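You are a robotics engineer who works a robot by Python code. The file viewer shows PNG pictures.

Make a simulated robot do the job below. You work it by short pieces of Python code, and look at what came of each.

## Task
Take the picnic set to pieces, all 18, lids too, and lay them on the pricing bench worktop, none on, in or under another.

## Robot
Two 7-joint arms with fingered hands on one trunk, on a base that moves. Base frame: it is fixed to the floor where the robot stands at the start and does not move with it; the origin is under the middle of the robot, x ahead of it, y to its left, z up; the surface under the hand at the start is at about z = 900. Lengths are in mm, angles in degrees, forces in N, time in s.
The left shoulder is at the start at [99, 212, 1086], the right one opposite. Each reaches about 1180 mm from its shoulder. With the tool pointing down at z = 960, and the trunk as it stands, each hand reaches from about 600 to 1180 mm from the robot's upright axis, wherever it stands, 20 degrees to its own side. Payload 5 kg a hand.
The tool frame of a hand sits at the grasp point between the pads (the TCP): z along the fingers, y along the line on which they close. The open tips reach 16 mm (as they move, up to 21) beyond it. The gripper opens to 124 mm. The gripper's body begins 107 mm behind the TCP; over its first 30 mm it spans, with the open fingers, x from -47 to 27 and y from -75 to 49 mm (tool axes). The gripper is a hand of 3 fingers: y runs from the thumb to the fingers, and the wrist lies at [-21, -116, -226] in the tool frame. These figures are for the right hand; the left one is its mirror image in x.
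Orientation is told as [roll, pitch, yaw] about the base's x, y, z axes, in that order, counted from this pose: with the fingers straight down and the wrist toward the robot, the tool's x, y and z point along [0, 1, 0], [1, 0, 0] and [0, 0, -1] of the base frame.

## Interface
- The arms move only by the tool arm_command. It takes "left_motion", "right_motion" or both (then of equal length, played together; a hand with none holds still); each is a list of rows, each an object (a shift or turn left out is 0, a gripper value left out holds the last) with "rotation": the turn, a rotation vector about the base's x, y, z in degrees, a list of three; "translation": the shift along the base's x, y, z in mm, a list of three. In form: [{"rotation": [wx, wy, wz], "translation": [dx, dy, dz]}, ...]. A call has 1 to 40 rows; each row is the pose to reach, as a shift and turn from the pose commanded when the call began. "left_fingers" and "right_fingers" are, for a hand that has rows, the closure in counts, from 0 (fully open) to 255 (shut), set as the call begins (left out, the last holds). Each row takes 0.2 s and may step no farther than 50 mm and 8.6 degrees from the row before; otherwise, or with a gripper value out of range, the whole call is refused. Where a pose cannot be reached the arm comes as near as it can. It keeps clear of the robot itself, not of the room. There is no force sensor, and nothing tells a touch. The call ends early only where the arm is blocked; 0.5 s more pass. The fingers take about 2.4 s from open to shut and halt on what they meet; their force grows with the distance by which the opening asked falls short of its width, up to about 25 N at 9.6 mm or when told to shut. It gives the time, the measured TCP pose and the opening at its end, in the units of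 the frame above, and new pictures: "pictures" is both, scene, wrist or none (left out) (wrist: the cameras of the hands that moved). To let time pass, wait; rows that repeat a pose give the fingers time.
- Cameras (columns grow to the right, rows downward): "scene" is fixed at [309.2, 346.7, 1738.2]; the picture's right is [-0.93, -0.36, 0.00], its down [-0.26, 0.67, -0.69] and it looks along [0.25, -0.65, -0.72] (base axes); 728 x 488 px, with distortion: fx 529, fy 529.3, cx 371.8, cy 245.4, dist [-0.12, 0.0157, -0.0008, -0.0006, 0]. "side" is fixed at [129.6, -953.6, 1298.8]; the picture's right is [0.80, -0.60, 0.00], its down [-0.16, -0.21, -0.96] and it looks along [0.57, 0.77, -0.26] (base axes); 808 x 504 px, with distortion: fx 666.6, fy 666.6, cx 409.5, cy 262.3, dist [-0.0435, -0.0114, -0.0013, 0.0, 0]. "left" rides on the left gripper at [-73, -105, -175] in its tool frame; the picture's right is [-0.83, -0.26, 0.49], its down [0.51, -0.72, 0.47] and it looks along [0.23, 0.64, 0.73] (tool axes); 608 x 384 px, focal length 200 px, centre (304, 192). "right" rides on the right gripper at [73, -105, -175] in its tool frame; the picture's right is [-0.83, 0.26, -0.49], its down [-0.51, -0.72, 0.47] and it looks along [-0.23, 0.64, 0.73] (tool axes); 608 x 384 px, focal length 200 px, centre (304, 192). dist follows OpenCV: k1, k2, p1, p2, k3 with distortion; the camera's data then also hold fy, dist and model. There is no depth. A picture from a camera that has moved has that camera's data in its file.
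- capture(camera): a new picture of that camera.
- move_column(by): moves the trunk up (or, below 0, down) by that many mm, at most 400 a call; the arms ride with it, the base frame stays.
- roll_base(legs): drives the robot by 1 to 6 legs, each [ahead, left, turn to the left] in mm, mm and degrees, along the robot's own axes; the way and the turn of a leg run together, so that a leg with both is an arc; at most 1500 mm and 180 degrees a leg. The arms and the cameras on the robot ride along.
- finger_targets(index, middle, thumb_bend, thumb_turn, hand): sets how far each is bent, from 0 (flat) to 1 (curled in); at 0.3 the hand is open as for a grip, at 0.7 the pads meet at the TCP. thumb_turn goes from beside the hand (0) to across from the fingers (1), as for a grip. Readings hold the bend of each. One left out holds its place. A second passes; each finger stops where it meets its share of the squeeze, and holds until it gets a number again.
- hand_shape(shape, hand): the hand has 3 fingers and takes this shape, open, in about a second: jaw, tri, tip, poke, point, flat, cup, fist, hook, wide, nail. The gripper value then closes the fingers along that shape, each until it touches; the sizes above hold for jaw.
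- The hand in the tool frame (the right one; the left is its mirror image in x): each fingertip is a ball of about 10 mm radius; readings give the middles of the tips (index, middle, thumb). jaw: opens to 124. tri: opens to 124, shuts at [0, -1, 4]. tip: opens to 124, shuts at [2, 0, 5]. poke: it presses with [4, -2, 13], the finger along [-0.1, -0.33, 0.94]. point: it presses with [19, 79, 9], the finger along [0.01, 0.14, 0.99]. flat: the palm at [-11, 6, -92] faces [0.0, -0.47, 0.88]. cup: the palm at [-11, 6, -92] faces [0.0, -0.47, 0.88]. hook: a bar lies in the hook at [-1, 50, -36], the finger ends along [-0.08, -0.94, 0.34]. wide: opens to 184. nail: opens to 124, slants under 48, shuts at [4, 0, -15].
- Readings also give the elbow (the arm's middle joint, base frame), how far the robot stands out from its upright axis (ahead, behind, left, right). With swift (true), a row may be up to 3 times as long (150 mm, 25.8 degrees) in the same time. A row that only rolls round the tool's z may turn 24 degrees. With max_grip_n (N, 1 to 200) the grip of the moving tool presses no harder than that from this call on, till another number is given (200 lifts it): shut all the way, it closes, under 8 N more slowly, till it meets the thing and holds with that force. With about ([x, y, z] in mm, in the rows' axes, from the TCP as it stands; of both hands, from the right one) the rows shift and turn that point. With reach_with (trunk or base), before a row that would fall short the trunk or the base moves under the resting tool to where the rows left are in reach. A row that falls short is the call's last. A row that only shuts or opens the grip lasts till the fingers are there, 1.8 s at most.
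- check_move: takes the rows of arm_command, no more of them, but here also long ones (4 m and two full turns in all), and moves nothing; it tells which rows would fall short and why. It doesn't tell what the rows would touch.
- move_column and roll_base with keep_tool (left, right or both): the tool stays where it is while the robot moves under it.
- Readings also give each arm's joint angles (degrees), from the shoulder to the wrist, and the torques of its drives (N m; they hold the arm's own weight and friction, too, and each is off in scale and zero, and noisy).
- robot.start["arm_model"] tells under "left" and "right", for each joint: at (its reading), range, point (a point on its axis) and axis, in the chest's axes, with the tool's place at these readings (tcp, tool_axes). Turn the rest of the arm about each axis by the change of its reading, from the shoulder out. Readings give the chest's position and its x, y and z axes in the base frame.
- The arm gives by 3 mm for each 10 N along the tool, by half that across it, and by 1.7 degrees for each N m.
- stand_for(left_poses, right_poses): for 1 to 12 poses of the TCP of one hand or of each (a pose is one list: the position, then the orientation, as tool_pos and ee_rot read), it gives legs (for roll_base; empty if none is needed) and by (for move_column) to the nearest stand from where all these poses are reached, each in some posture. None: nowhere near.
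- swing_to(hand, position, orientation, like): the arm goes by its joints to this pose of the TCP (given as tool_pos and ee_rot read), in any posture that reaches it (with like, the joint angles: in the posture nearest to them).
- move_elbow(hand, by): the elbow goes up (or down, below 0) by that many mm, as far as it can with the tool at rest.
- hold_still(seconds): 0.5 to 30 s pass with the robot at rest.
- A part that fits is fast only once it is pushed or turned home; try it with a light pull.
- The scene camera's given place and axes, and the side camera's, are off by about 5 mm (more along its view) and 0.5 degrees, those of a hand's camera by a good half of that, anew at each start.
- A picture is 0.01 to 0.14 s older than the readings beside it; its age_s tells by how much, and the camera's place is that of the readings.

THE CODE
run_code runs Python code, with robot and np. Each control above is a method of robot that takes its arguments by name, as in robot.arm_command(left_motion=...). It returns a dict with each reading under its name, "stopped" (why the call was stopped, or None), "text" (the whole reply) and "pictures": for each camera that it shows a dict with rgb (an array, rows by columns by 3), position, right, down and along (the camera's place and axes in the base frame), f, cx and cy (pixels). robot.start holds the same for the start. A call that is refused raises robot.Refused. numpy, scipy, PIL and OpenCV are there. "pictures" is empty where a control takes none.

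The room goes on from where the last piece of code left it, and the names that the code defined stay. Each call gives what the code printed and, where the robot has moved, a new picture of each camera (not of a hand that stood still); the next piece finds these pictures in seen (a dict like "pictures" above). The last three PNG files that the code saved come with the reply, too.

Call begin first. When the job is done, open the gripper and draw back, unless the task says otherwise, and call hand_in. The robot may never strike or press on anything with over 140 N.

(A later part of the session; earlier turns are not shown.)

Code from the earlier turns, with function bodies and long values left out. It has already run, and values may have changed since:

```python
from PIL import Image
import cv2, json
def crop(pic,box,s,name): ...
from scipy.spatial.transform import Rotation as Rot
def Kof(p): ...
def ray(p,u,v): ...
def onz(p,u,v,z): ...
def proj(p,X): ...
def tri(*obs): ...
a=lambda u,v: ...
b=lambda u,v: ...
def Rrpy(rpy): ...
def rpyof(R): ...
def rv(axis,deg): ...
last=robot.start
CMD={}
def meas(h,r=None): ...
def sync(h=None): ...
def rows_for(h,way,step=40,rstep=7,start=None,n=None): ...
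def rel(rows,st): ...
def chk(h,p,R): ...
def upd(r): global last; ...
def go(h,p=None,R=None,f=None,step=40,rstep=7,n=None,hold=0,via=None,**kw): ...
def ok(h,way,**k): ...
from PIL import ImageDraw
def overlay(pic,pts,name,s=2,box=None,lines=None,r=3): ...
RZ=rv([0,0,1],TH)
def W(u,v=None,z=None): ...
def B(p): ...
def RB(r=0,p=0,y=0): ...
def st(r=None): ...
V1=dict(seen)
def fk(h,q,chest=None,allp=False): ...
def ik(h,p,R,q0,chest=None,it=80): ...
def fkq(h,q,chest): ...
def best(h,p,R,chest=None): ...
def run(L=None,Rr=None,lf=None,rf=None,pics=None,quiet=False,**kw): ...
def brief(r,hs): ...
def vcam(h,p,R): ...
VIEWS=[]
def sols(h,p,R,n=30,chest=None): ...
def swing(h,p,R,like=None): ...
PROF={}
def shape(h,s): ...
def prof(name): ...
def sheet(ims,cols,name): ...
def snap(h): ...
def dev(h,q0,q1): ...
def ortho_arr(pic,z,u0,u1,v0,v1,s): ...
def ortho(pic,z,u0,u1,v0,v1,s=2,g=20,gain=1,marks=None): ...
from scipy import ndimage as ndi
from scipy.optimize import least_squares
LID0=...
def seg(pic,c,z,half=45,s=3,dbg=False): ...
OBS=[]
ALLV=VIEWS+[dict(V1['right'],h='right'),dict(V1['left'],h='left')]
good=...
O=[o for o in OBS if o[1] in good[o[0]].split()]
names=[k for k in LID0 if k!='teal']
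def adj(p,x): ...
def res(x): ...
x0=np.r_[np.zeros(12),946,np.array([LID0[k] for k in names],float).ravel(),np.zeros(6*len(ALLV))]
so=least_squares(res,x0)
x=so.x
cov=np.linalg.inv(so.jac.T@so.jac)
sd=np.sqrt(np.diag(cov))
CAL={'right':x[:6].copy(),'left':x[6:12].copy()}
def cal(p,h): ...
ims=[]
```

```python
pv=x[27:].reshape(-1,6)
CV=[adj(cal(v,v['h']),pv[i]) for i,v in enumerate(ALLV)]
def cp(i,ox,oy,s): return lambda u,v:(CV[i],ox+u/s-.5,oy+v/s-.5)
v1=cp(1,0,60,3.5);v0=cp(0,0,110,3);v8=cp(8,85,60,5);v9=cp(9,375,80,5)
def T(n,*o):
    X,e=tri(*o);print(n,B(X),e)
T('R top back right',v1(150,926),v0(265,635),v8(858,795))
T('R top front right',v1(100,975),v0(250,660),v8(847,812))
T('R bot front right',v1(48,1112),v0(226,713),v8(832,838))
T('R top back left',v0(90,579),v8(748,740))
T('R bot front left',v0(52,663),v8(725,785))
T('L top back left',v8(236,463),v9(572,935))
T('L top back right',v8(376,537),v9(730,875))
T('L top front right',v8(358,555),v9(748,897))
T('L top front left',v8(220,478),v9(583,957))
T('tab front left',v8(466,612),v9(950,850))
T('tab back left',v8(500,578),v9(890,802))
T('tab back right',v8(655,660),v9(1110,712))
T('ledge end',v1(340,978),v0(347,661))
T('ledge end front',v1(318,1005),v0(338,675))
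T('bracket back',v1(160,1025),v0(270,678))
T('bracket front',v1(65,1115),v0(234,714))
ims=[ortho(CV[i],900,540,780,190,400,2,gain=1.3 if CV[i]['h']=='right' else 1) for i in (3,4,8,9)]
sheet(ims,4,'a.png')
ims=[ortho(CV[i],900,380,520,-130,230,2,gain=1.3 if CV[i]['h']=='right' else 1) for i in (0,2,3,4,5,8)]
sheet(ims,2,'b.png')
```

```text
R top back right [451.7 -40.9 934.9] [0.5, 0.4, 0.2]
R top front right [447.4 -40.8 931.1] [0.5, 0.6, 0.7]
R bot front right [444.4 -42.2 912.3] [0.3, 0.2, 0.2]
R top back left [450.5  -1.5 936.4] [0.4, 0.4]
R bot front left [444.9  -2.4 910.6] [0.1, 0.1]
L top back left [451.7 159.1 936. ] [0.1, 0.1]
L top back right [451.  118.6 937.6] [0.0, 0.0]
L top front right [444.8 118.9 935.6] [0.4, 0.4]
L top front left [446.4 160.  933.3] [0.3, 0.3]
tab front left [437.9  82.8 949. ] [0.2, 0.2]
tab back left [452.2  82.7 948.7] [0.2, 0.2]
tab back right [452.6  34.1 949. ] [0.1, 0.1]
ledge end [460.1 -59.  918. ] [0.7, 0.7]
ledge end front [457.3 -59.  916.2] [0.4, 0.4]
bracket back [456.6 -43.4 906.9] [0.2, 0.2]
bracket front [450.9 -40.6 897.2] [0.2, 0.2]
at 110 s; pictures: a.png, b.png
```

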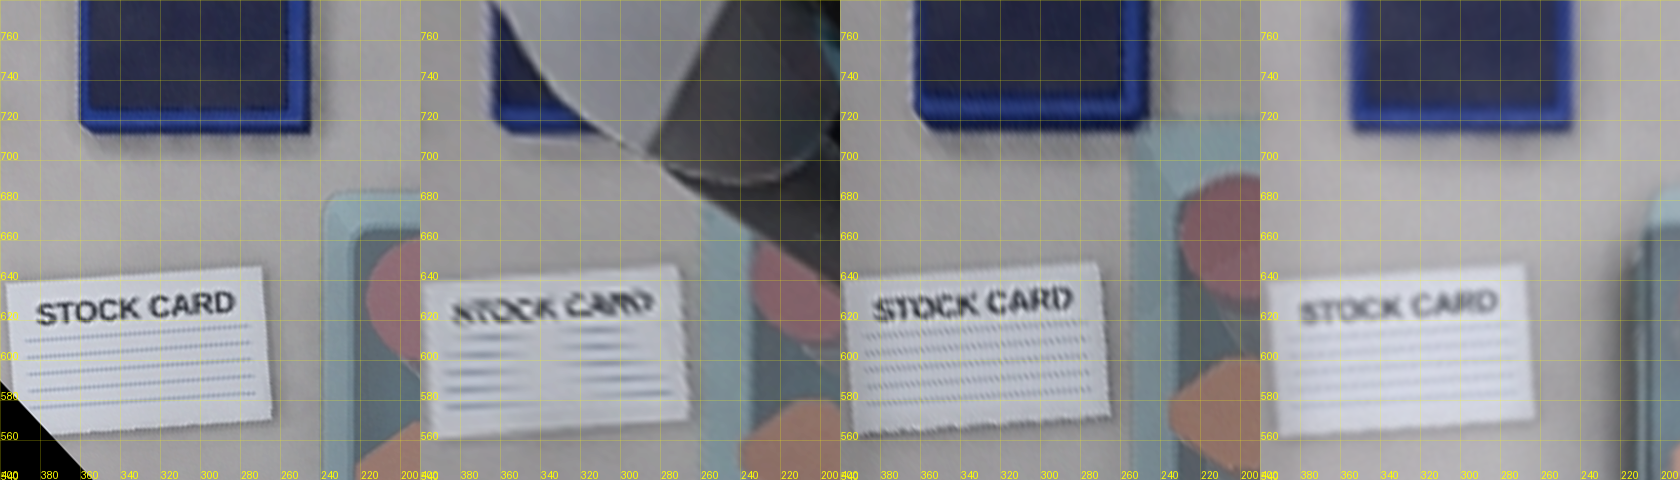

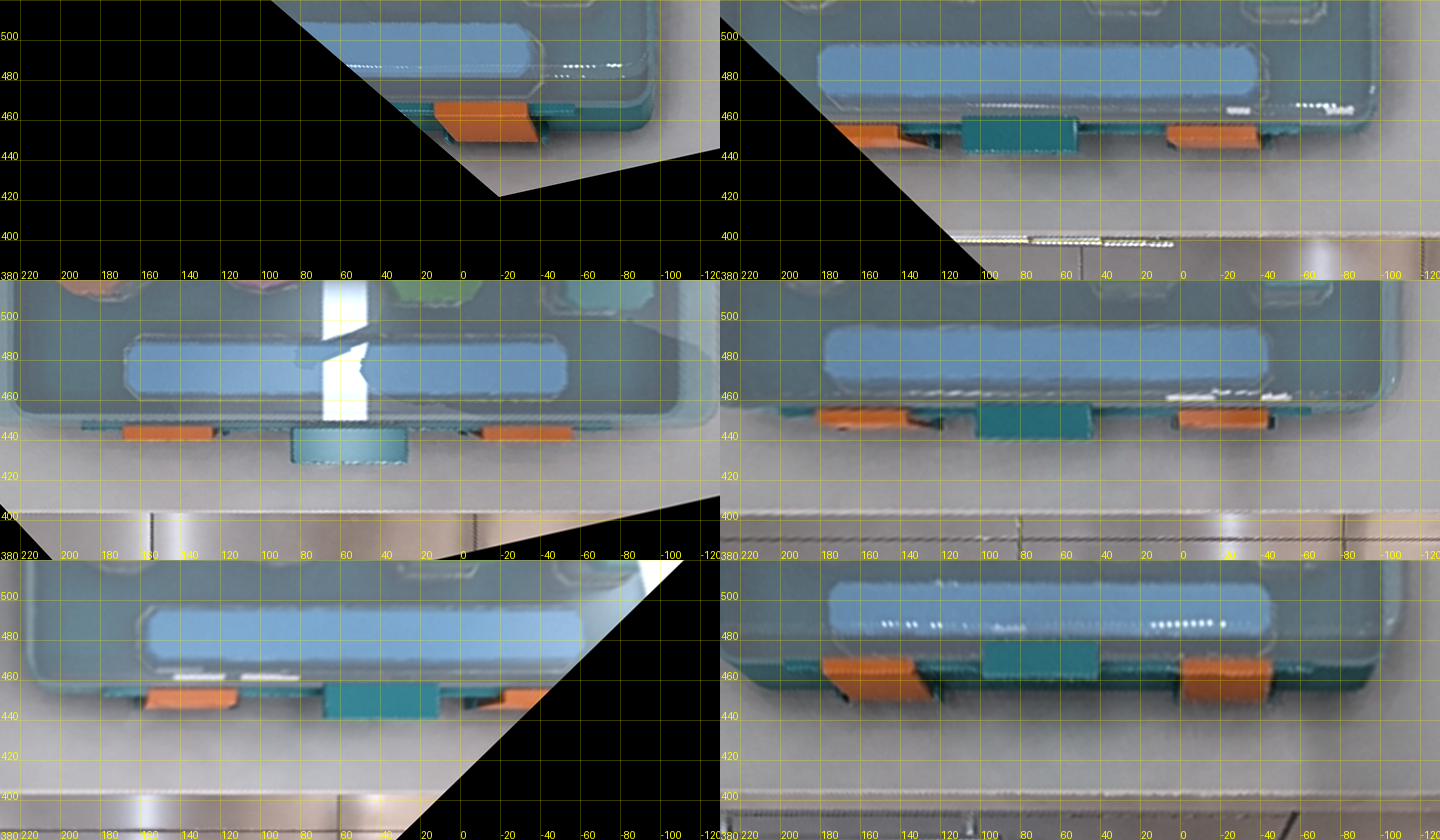

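```python
def tri2(obs,ax=(0,2)):
    A=np.zeros((2,2));b=np.zeros(2)
    for p,u,v in obs:
        o,d=ray(p,u,v);o=B(o)[list(ax)];d=B(d)[list(ax)];d/=np.linalg.norm(d);M=np.eye(2)-np.outer(d,d);A+=M;b+=M@o
    return np.linalg.solve(A,b)
print('back top edge',tri2([v1(400,194),v0(450,190),v8(900,305),v9(500,250)]))
print('front top edge',tri2([v1(500,858),v0(400,612),v8(780,705)]))
def RL(h,tilt): return RZ@rv([0,1,0],-tilt)@Rrpy([0,0,90 if h=='right' else -90])
for h,v in (('right',-21.5),('left',138.5)):
    print(ok(h,[(W(420,v,1040),RL(h,30)),(W(441,v,933),RL(h,30)),(W(420,v,925),RL(h,30))]))
print(ok('left',[(W(540,150,1040),RB(0,0,-30)),(W(540,150,965),RB(0,0,-30))]))
crop(CV[5],(320,80,608,310),4,'a.png')
```

```text
back top edge [652.2 953.3]
front top edge [457.7 952. ]
(True, 'every row is in reach')
(True, 'every row is in reach')
(True, 'every row is in reach')
at 110 s; pictures: scene, side, a.png
```

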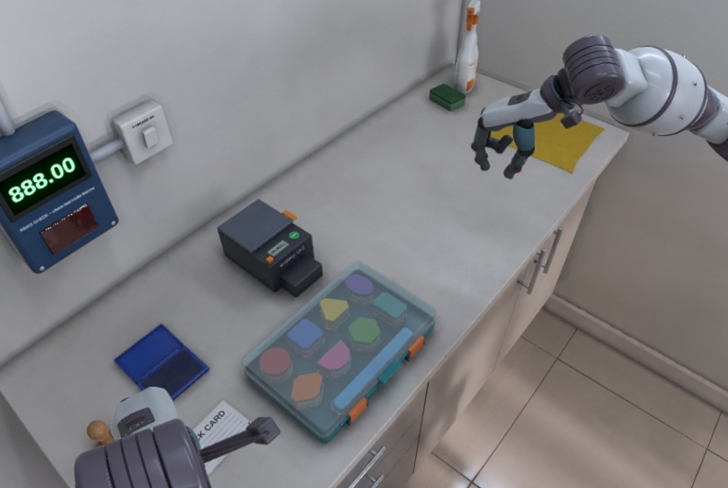

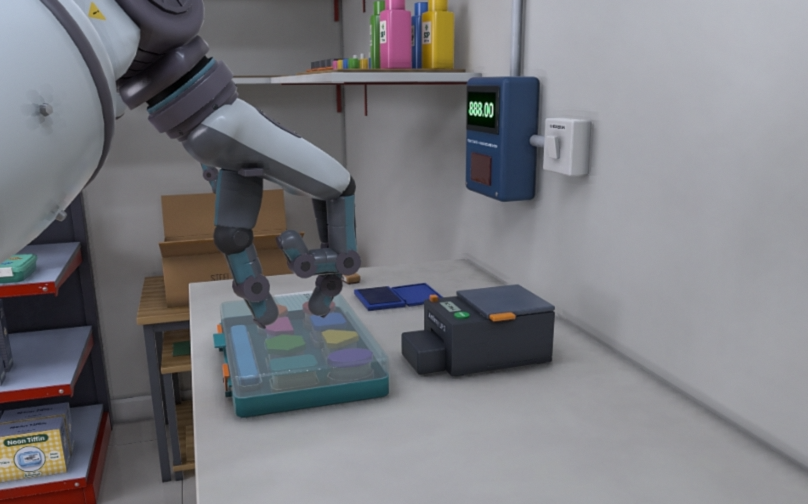

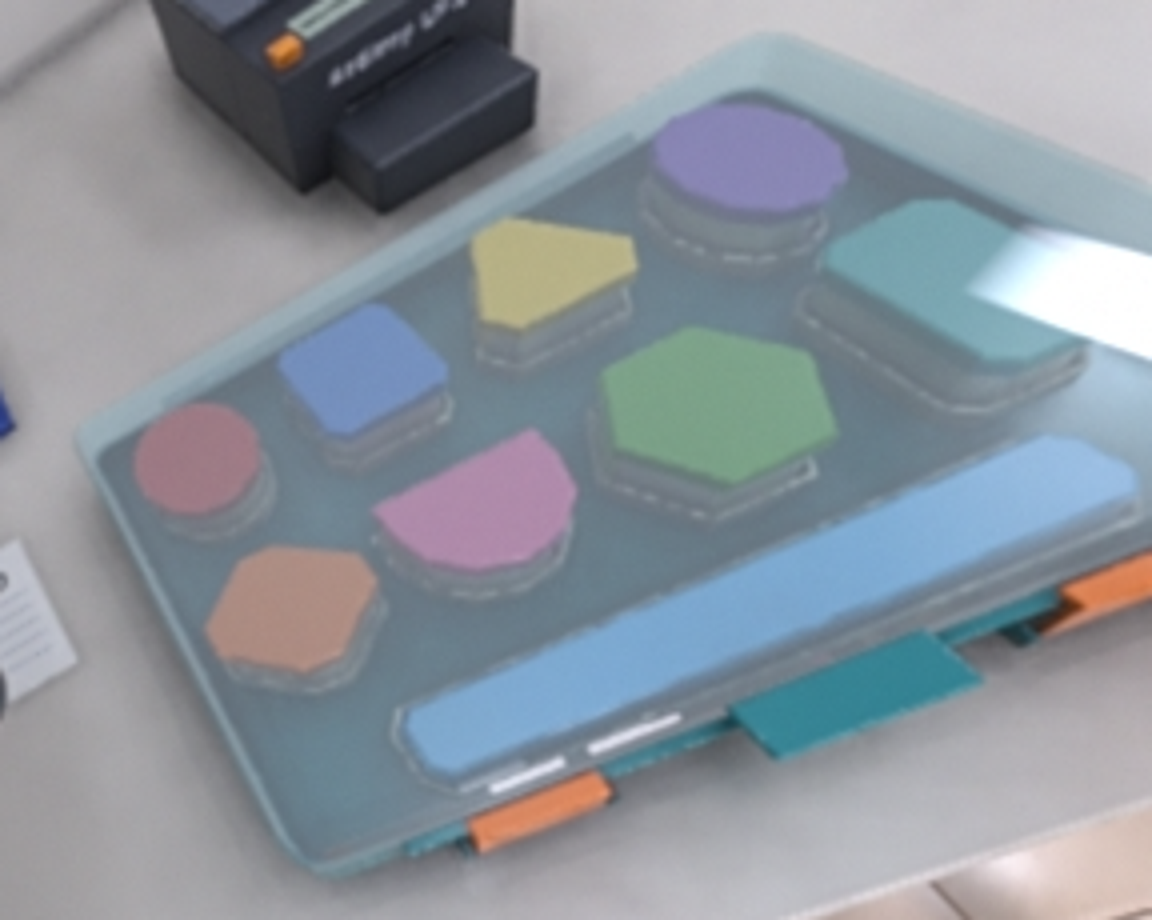

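```python
def toolview(name,y0,y1,z0,z1,s=6,xx=0,off=(0,0)):
    pic,(T_,R),tips,_,_=PROF[name]
    ys=y0+(np.arange(int((y1-y0)*s))+.5)/s;zs=z0+(np.arange(int((z1-z0)*s))+.5)/s
    Z,Y=np.meshgrid(zs,ys,indexing='ij')
    X=T_+np.stack([np.full(Y.size,xx),Y.ravel()+off[0],Z.ravel()+off[1]],1)@R.T
    uv=proj(pic,X).astype('f4')
    im=Image.fromarray(np.clip(cv2.remap(pic['rgb'],uv[:,0].reshape(Y.shape),uv[:,1].reshape(Y.shape),cv2.INTER_CUBIC)*1.3,0,255).astype('u1'));d=ImageDraw.Draw(im,'RGBA')
    for y in range(int(np.ceil(y0/10)*10),y1,10): d.line([((y-y0)*s,0),((y-y0)*s,im.height)],fill=(255,255,0,50));d.text(((y-y0)*s,0),str(y))
    for z in range(int(np.ceil(z0/10)*10),z1,10): d.line([(0,(z-z0)*s),(im.width,(z-z0)*s)],fill=(255,255,0,50));d.text((0,(z-z0)*s),str(z))
    for t in (tips[0],tips[2]): d.ellipse([(t[1]-10-y0)*s,(t[2]-10-z0)*s,(t[1]+10-y0)*s,(t[2]+10-z0)*s],outline=(255,0,0))
    d.text((30,20),name,fill=(255,0,0))
    return im
sheet([toolview(n,-80,70,-100,25,5) for n in ('tip150','poke','nail150','jaw150')],2,'a.png')
```

```text
at 110 s; pictures: a.png
```

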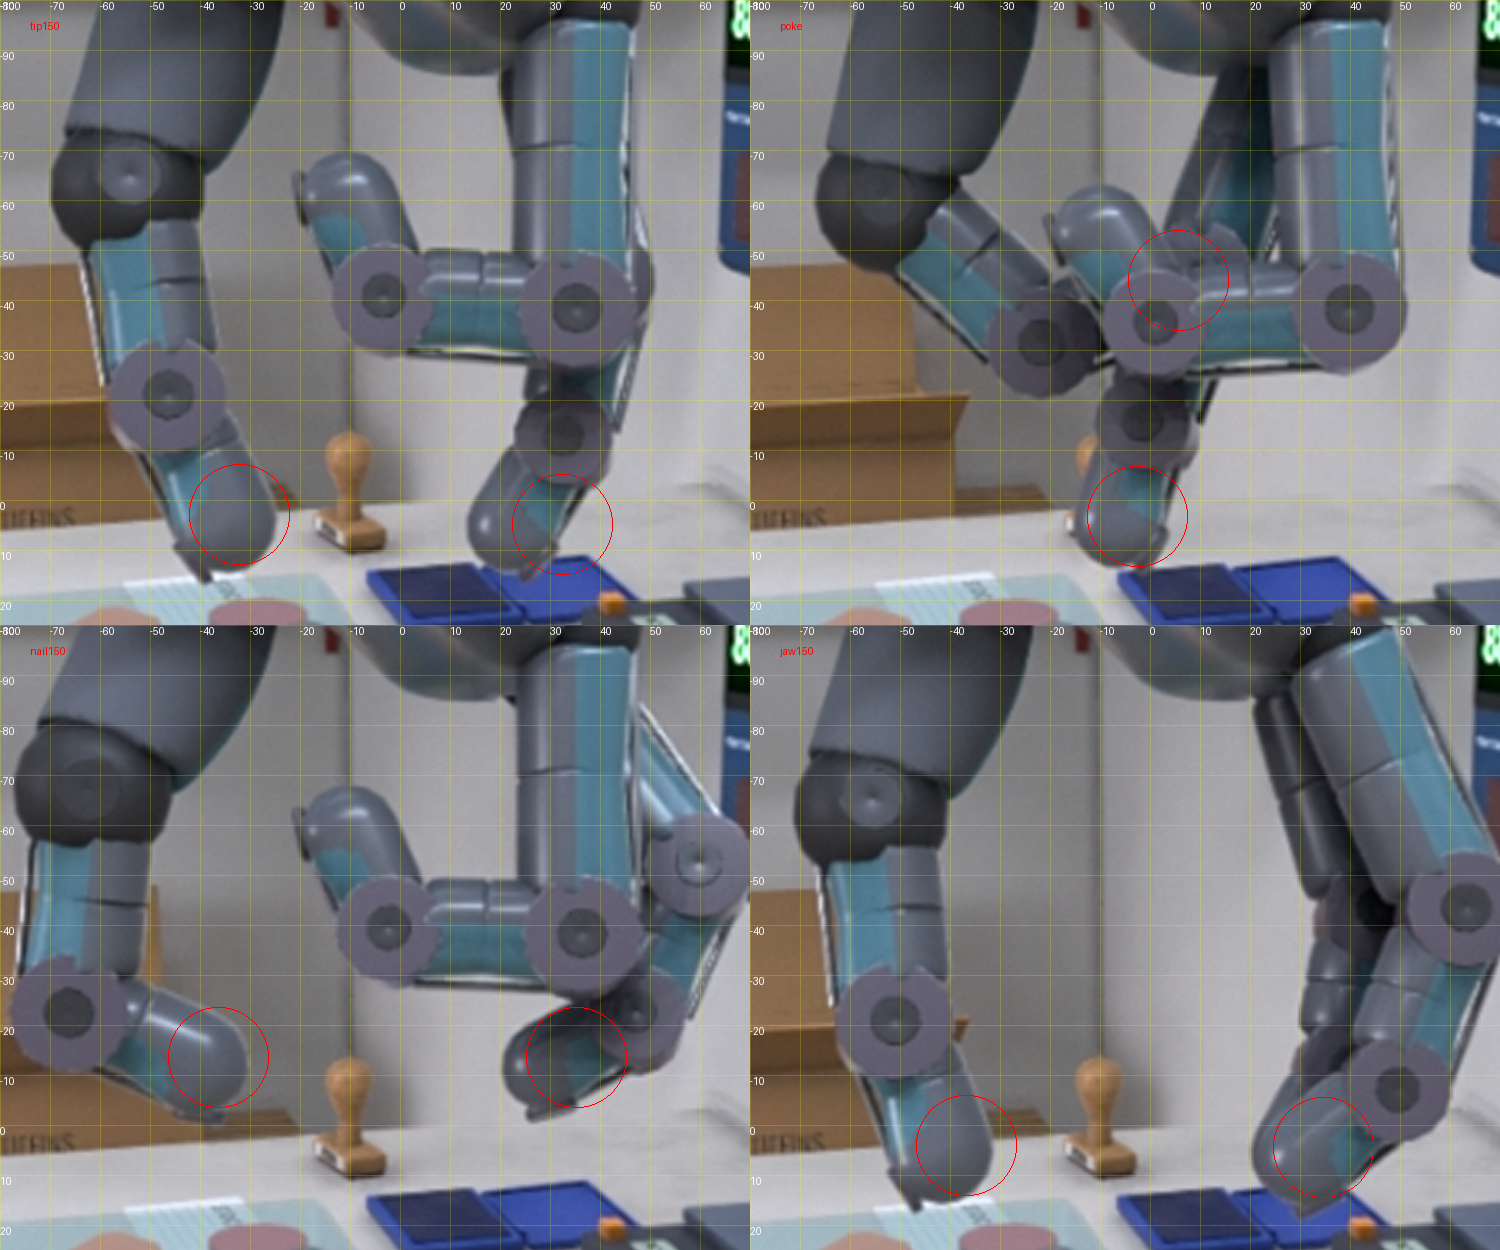

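```python
def tipB(h,i=0,r=None):
    r=r or last;p,R=meas(h,r);return B(p+R@np.array(r[h+'_fingertips'][i]))
def tcp_for(h,Pb,R,i=0,off=None):
    return W(Pb)-R@np.array(last[h+'_fingertips'][i] if off is None else off)
def wait(s=.5):
    return upd(robot.hold_still(seconds=s))
def pic(h):
    p=robot.capture(camera=h)['pictures'][h]
    return cal(p,h) if h in CAL else p
def zoomat(p,Xb,half=60,s=6,gain=1.,marks=None):
    uv=proj(p,W(Xb))[0];x0,y0=int(uv[0]-half),int(uv[1]-half)
    im=Image.fromarray(np.clip(p['rgb']*float(gain),0,255).astype('u1')).crop((x0,y0,x0+2*half,y0+2*half)).resize((int(2*half*s),int(2*half*s)),Image.BICUBIC)
    d=ImageDraw.Draw(im)
    for m in marks or []:
        q=(proj(p,W(np.atleast_2d(m)))+.5-[x0,y0])*s
        if len(q)==1: d.ellipse([q[0,0]-3,q[0,1]-3,q[0,0]+3,q[0,1]+3],outline=(255,0,0))
        else: d.line([tuple(a) for a in q],fill=(255,0,0))
    return im
shape('right','poke');shape('left','poke')
print(last['right_fingertips'],last['left_fingertips'])
RP=RB(0,-35,0);RHL=RB(0,-15,-45)
go('left',tcp_for('left',(530,160,1000),RHL),RHL,via=[(W(520,220,1080),RHL)])
go('right',tcp_for('right',(438,-21.5,975),RP),RP,via=[(W(430,-100,1060),RP)],hold=3)
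st();print(tipB('right'),tipB('left'))
```

```text
[[3.9, 1.2, 4.2], [-13.3, -3.1, -56.9], [7.8, -3.6, -49.7]] [[-4.9, 4.5, 4.4], [13.2, -4.5, -54.2], [-13.5, -0.7, -45.6]]
  !! left pos err [-3.   3.   4.7]
left B[ 526.5  170.3 1007.8] [ -0.1 -15.2 -45. ] w=0.0 |  t 115.6 
right B[434.4 -27.9 976.3] [ -0.4 -34.7   0.1] w=0.1 |  t 118.5 
left B [ 526.3  170.2 1007.4] rpy [  0.2 -15.4 -44.9] w 0.0 q [94.0, 67.7, -59.0, 108.5, 90.9, -47.7, -10.0] elb [  51.8  540.8 1127.3]
right B [434.4 -27.9 976.3] rpy [ -0.4 -34.7   0.1] w 0.1 q [99.1, 25.2, -86.2, 130.1, -1.0, -105.1, 86.1] elb [ 277.  -481.9 1043.8]
[437.8 -24.  973.5] [ 524.   165.6 1004.3]
at 119 s; pictures: scene, right, left, side
```

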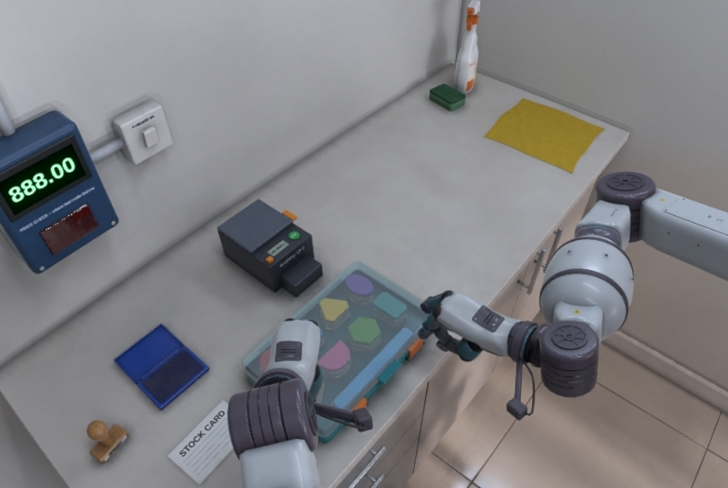

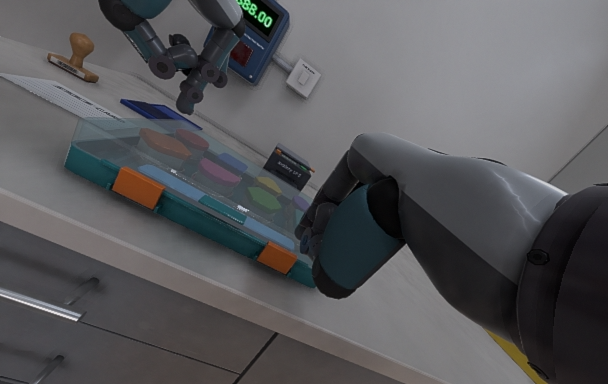

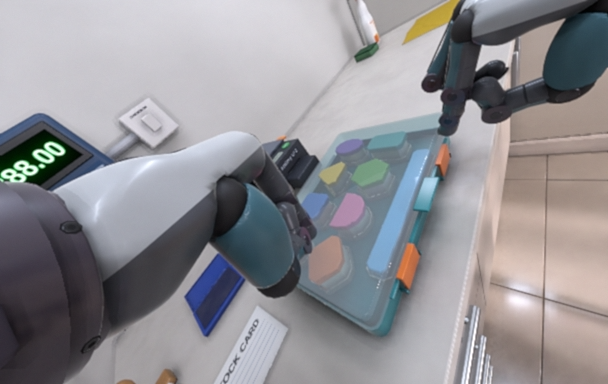

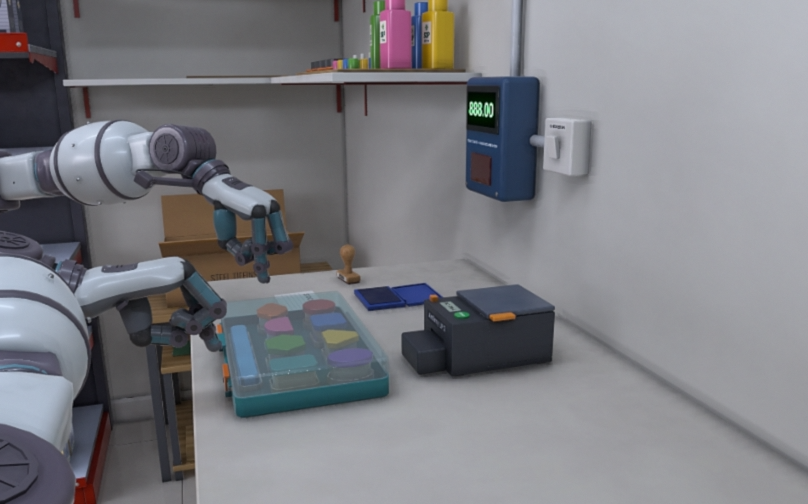

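```python
wait(1);sync()
go('left',tcp_for('left',(530,160,970),RHL),RHL,step=15,hold=2);print(tipB('left'),last['left_joint torques'])
for z in (966,963,960):
    go('left',tcp_for('left',(530,160,z),RHL,off=last['left_fingertips'][0]) if z==966 else CMD['left'][0]+[0,0,-3],RHL,hold=1,quiet=True);print(z,tipB('left'),B(meas('left')[0]-CMD['left'][0]),last['left_fingertips'][0],last['left_joint torques'])
go('right',tcp_for('right',(441,-21.5,952),RP),RP,step=10,hold=2);print(tipB('right'),last['right_joint torques'])
sheet([zoomat(pic('left'),(446,-21,935),40,8),zoomat(pic('right'),(446,-21,935),40,8,1.5)],2,'a.png')
```

```text
left B[533.7 163.1 973.2] [ -0.2 -14.7 -45.2] w=0.0 |  t 121.2 
[531.3 158.6 970.1] [46.17, 11.01, 20.14, -1.02, 0.21, 1.77, -0.12]
966 [532.6 159.1 966. ] [ 2.6 -0.9 -0. ] [-4.9, 0.7, 3.4] [45.16, 11.95, 20.84, -0.82, 0.25, 1.86, -0.11]
963 [532.4 158.9 965.8] [ 2.4 -1.1  2.8] [-4.9, 0.7, 3.4] [41.05, 12.3, 18.35, -0.63, 0.01, 1.12, -0.18]
  !! left pos err [ 0.6 -1.7  4.7]
960 [531.5 159.  964.4] [ 0.6 -1.7  4.7] [-3.8, 0.8, 3.7] [36.01, 12.01, 14.44, -0.57, -0.19, 0.31, -0.19]
right B[439.5 -22.9 956.4] [ -0.1 -35.2  -0. ] w=0.1 |  t 125.1 
[442.9 -19.  953.7] [34.35, -1.45, 14.33, 5.25, -1.83, 0.48, 0.38]
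at 125 s; pictures: scene, right, left, side, a.png
```

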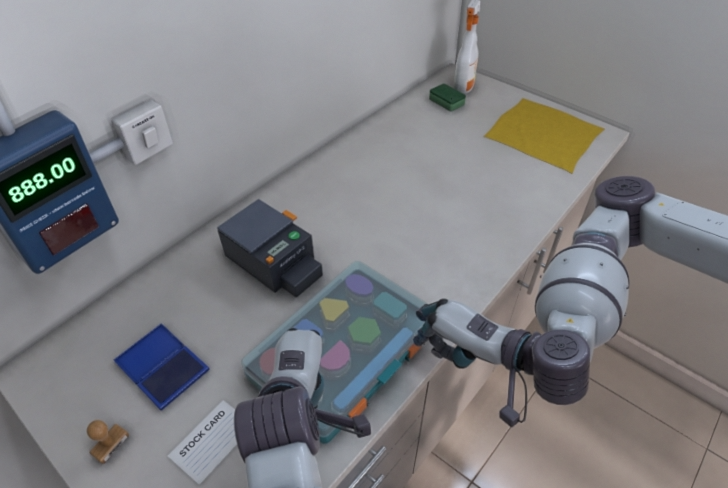

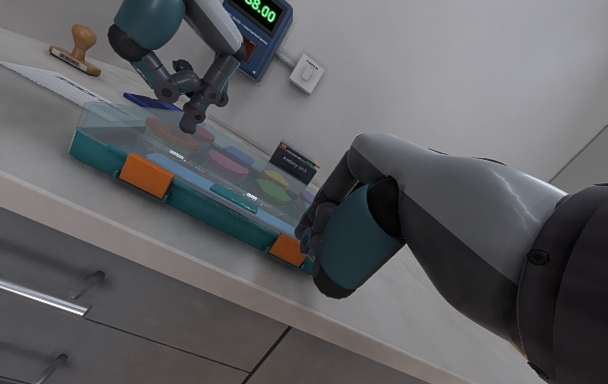

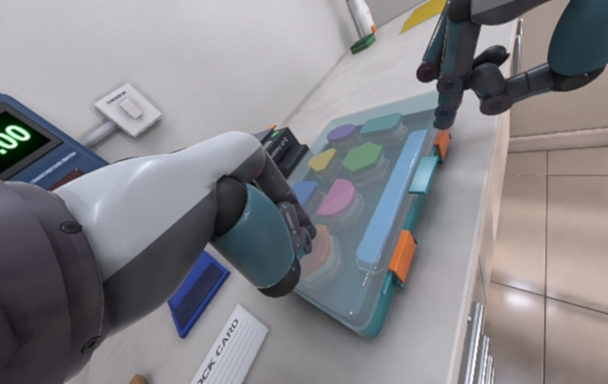

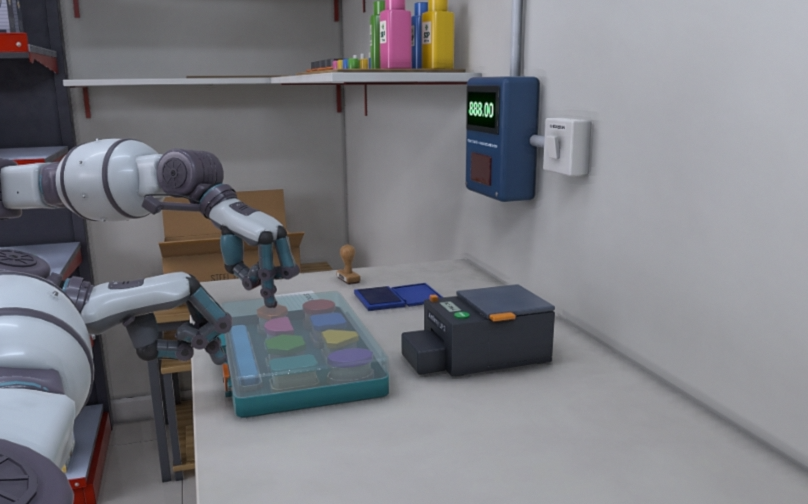

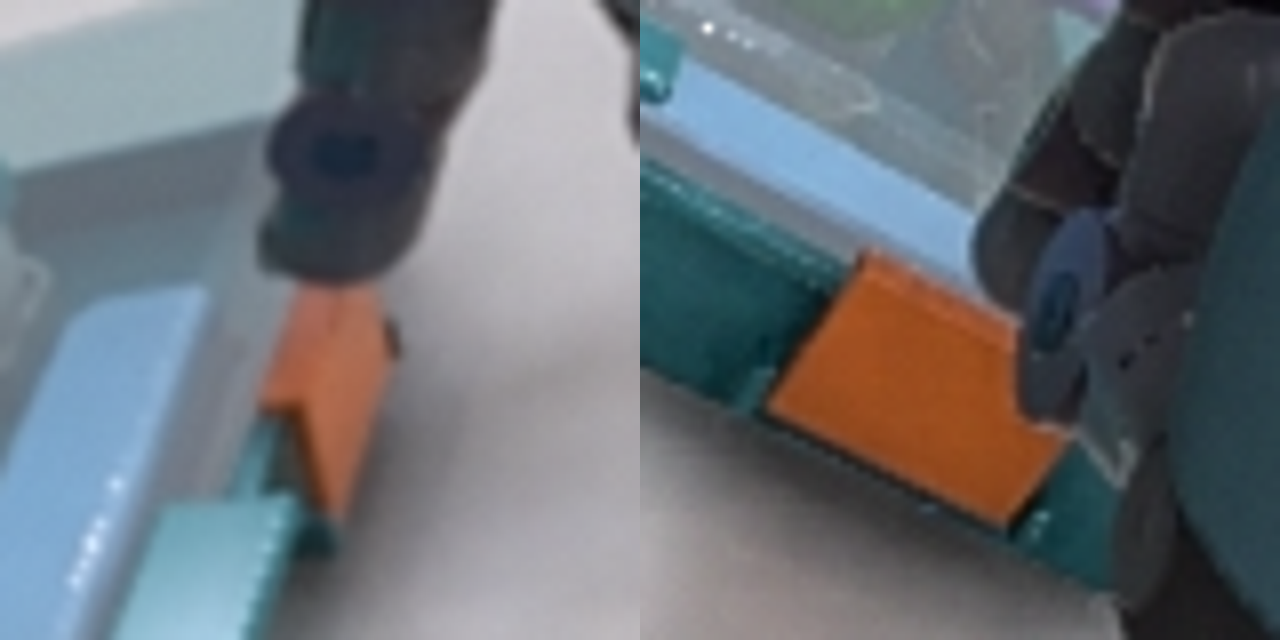

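```python
def tq(h): return np.array(last[h+'_joint torques'])
def force(h,t0,t1=None):
    # rough outside force at the TCP (bench axes) from the change of the torques
    t1=tq(h) if t1 is None else t1
    p,R,pts,axs=fk(h,last[h+'_joint angles'],allp=True)
    J=np.cross(axs,p-pts)/1000;w=np.array([.5,.5,.7,.7,2,2,2])
    return B(np.linalg.lstsq(J*w[:,None],-(t1-t0)*w,rcond=None)[0])
def nudge(h,d,**k):
    k.setdefault('quiet',True)
    return go(h,CMD[h][0]+W(d),None,**k)
t0=tq('right')
for i in range(6):
    nudge('right',(0,0,-2.2),hold=1);print(tipB('right'),B(meas('right')[0]-CMD['right'][0]),last['right_fingertips'][0],force('right',t0))
    if (meas('right')[0]-CMD['right'][0])[2]>3: break
sheet([zoomat(pic('left'),(446,-21,935),40,8),zoomat(pic('right'),(446,-21,935),40,8,1.5)],2,'a.png')
```

```text
!! right pos err [2.  3.5 2. ]
[443.  -18.  951.9] [2.  3.5 2. ] [3.9, 1.2, 4.2] [ 0.9  0.  -0.1]
[442.7 -19.6 949.2] [1.7 1.9 1.5] [3.9, 1.2, 4.2] [ 1.5 -0.3 -0.2]
  !! right pos err [2.4 4.3 1.3]
[443.4 -17.2 946.8] [2.4 4.3 1.3] [3.9, 1.2, 4.2] [-0.7 -0.4  0.7]
  !! right pos err [3.2 1.7 1.7]
[444.2 -19.8 945. ] [3.2 1.7 1.7] [3.9, 1.2, 4.2] [-1.  -0.3  0.8]
[443.7 -19.8 943.3] [2.7 1.8 2.2] [3.9, 1.2, 4.2] [1.3 0.1 2.3]
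  !! right pos err [1.5 2.1 4. ]
[442.5 -19.4 942.9] [1.5 2.1 4. ] [3.9, 1.2, 4.2] [-0.7 -1.   6.9]
at 130 s; pictures: scene, right, side, a.png
```

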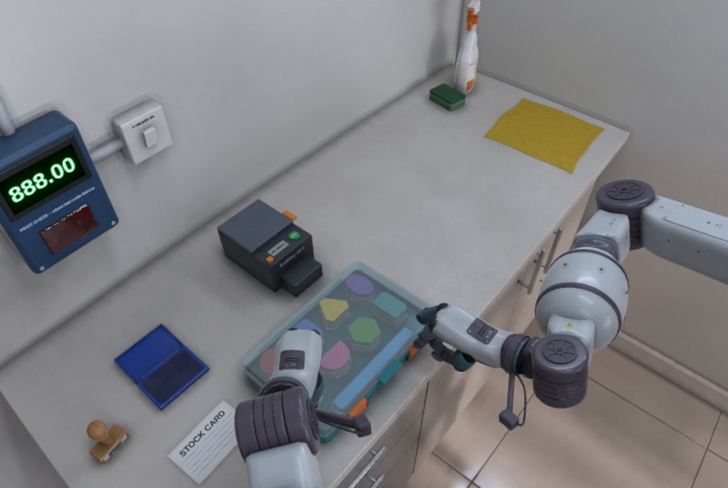

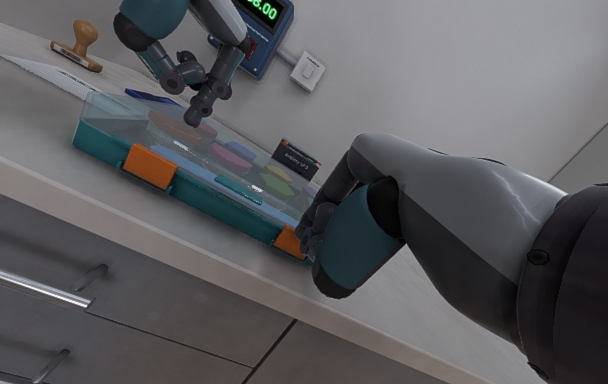

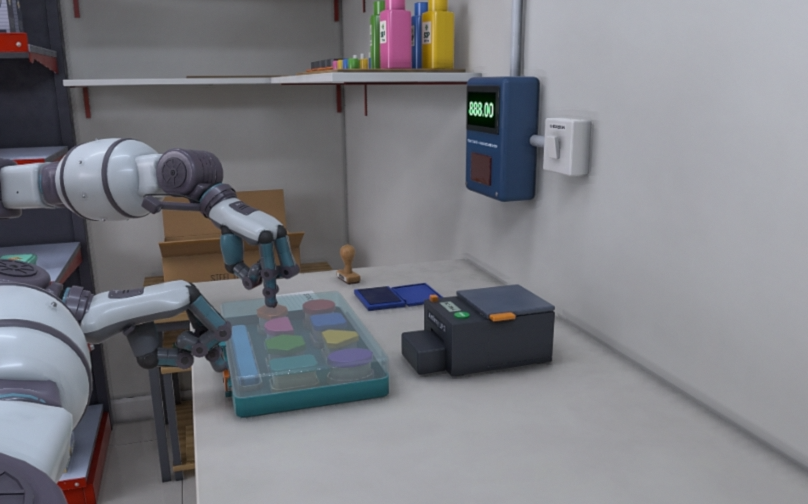

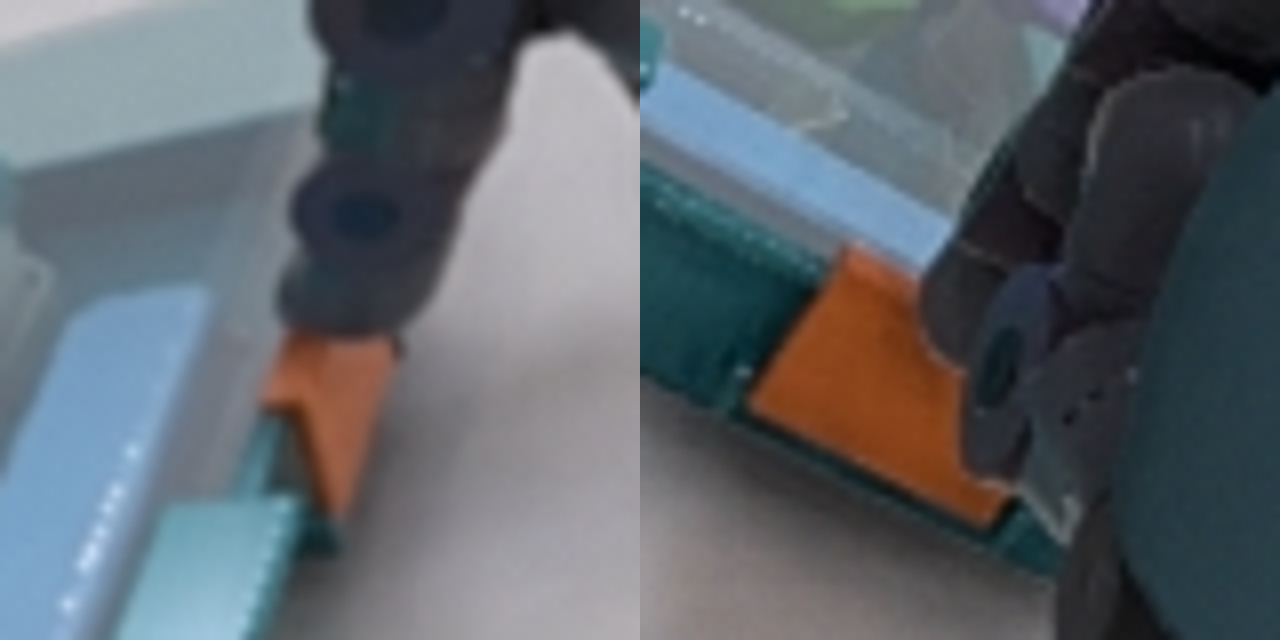

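```python
ims=[]
for d in ((0,0,-1.5),(-4,0,0),(-4,0,-.5),(-4,0,-1.5),(-4,0,-2.5)):
    nudge('right',d,n=2);print(tipB('right'),last['right_fingertips'][0],force('right',t0))
    ims.append(zoomat(pic('left'),(440,-21,930),35,6))
sheet(ims,3,'a.png')
```

```text
!! right pos err [-0.2  2.1  5. ]
[441.  -19.8 943.1] [3.5, 1.7, 3.7] [-0.8 -0.7  8. ]
  !! right pos err [1.4 2.  3.8]
[438.6 -19.9 941.9] [3.5, 1.7, 3.7] [3.7 0.6 4.5]
  !! right pos err [1.2 3.4 3.4]
[434.4 -18.5 941. ] [3.5, 1.7, 3.7] [ 1.3 -1.5  5.9]
  !! right pos err [-0.8  3.8  3.9]
[428.3 -18.1 940. ] [3.5, 1.7, 3.7] [-1.5 -0.3  7.8]
  !! right pos err [-1.5  4.1  4.9]
[425.4 -18.  937.8] [3.2, 2.7, 5.3] [-1.6 -0.   8.5]
at 134 s; pictures: scene, right, side, a.png
```

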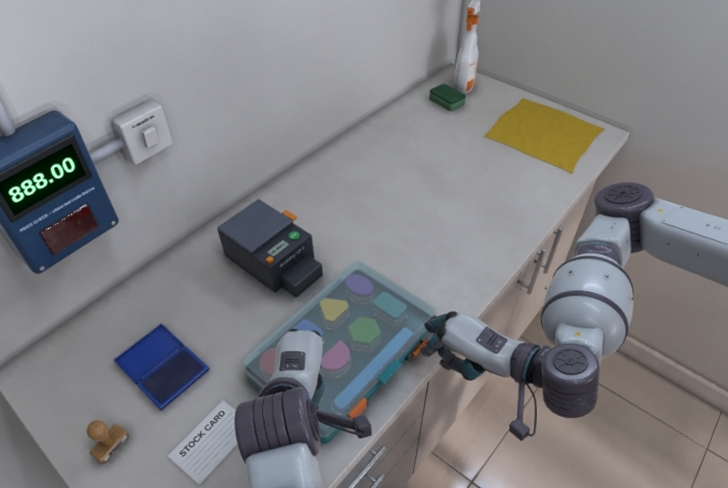

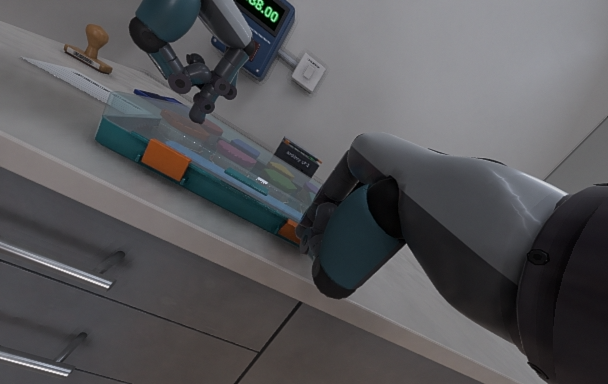

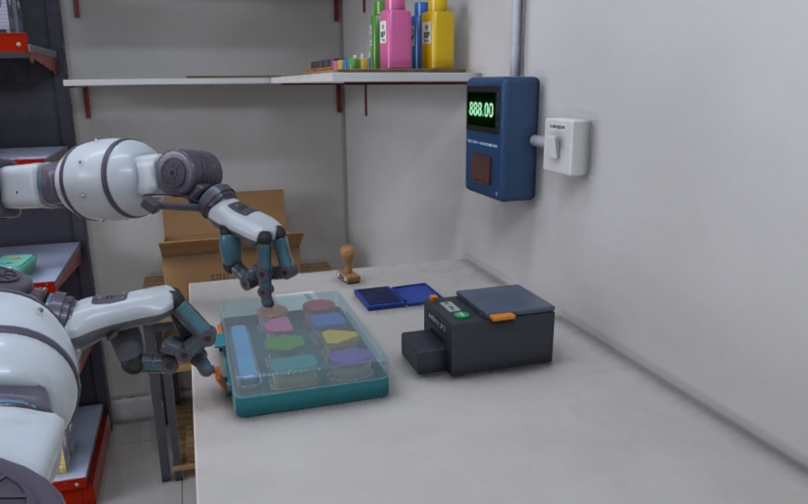

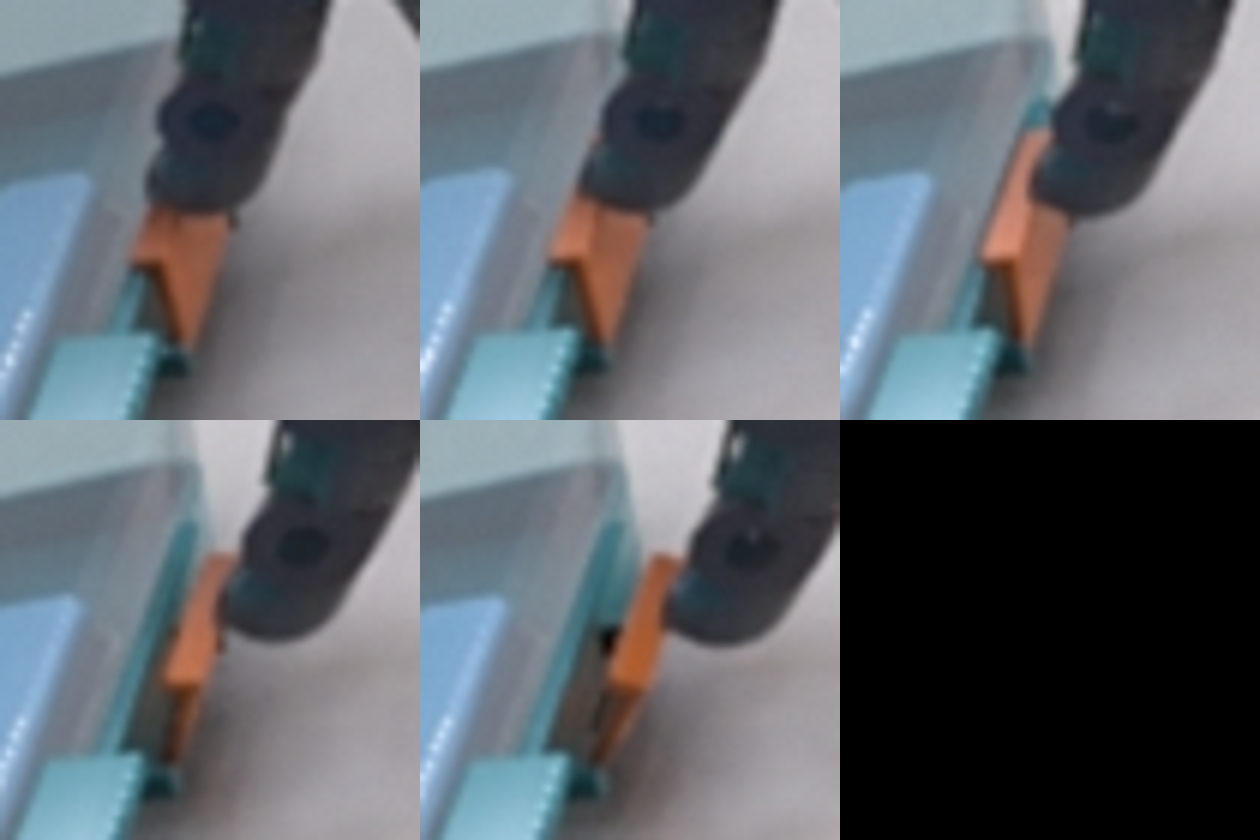

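```python
nudge('right',(-1,0,20),n=3,hold=2);print(tipB('right'))
sheet([zoomat(pic('left'),(440,-21,930),35,8),zoomat(pic('right'),(446,-21,935),40,7,1.5)],2,'a.png')
```

```text
[424.7 -17.7 955.5]
at 136 s; pictures: scene, right, side, a.png
```

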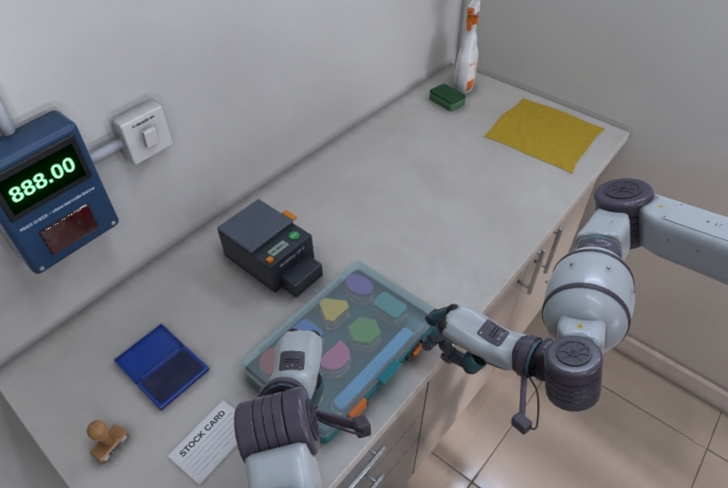

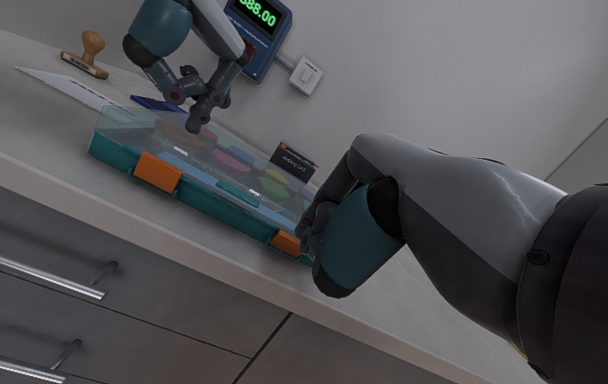

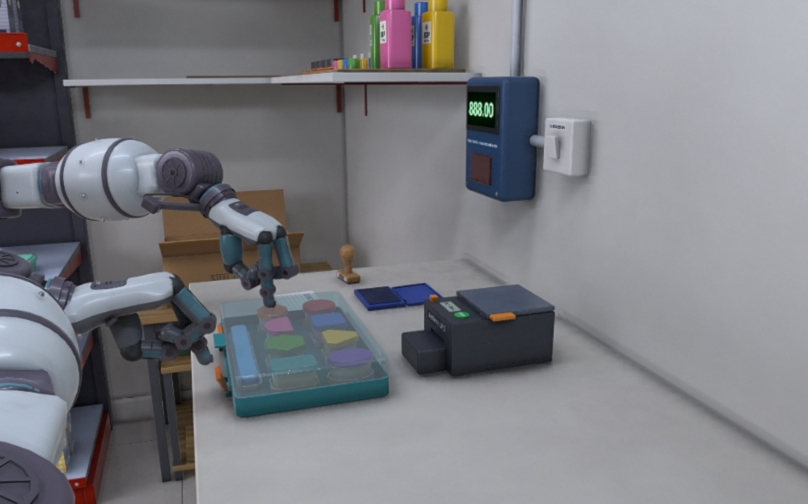

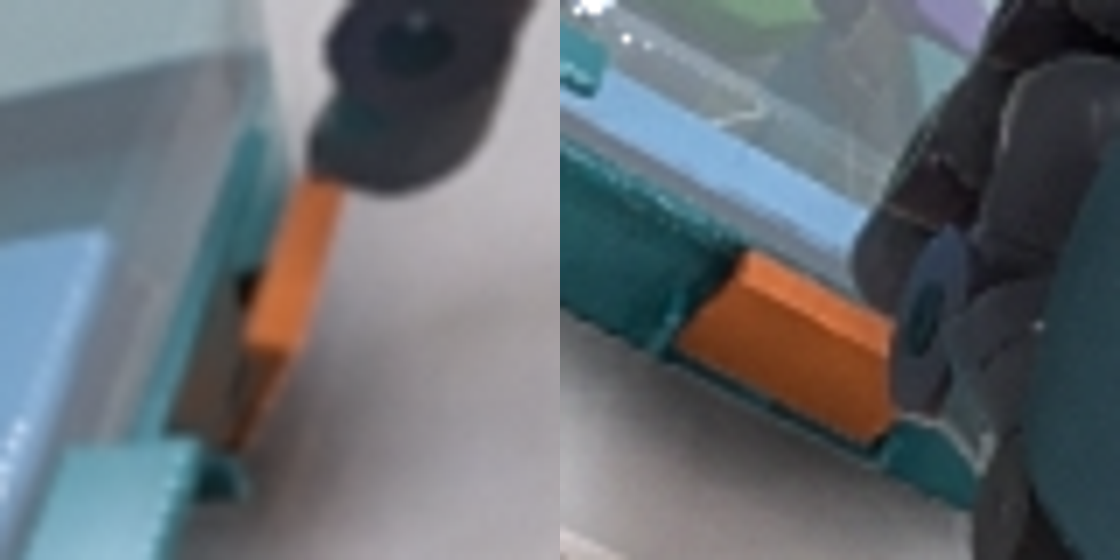

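```python
sync('right')
def tipto(h,Pb,R=None,i=0,**k):
    R=CMD[h][1] if R is None else R
    k.setdefault('quiet',True)
    go(h,tcp_for(h,Pb,R,i),R,**k)
tipto('right',(437,-21,950),step=8);t0=tq('right')
for P_ in ((436,-21,943),(431,-21,940),(426,-21,936),(422,-21,932)):
    tipto('right',P_,n=2);print(tipB('right'),force('right',t0))
tipto('right',(425,-21,975),step=15)
ims=[zoomat(pic('left'),(440,-21,930),35,8)]
nudge('left',(0,0,50),step=20)
RHR=RB(0,-15,45)
RPL=RB(0,-35,0)
go('left',tcp_for('left',(438,138.5,985),RPL),RPL,via=[(W(480,170,1040),RPL)])
go('right',tcp_for('right',(530,-45,1000),RHR),RHR,via=[(W(450,-50,1030),RP)],hold=3)
wait(1);sync();st()
ims.append(zoomat(pic('right'),(446,138,935),40,7,1.5));sheet(ims,2,'a.png')
```

```text
[438.  -21.4 944.8] [-0.5 -0.1  1.4]
[432.4 -21.8 939.9] [-1.2 -0.4  3.5]
[427.1 -20.8 937.2] [-0.6  0.7  2.8]
[424.1 -21.2 935.6] [-1.7  2.7  6. ]
left B[436.  141.8 985.4] [ -0.1 -34.9  -0.4] w=0.0 |  t 145.0 
right B[ 533.4  -53.4 1001.5] [ -0.1 -14.8  45. ] w=0.1 |  t 147.7 
left B [435.9 142.1 985. ] rpy [  0.  -34.9  -0.3] w 0.0 q [75.5, 70.8, -58.3, 141.4, 4.3, -68.2, 78.2] elb [  -1.6  553.1 1087. ]
right B [ 533.5  -53.4 1001.3] rpy [ -0.1 -14.8  45. ] w 0.1 q [110.8, 39.7, -80.5, 110.6, 58.8, -50.0, 33.6] elb [ 243.3 -590.1 1147.4]
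at 149 s; pictures: scene, right, left, side, a.png
```

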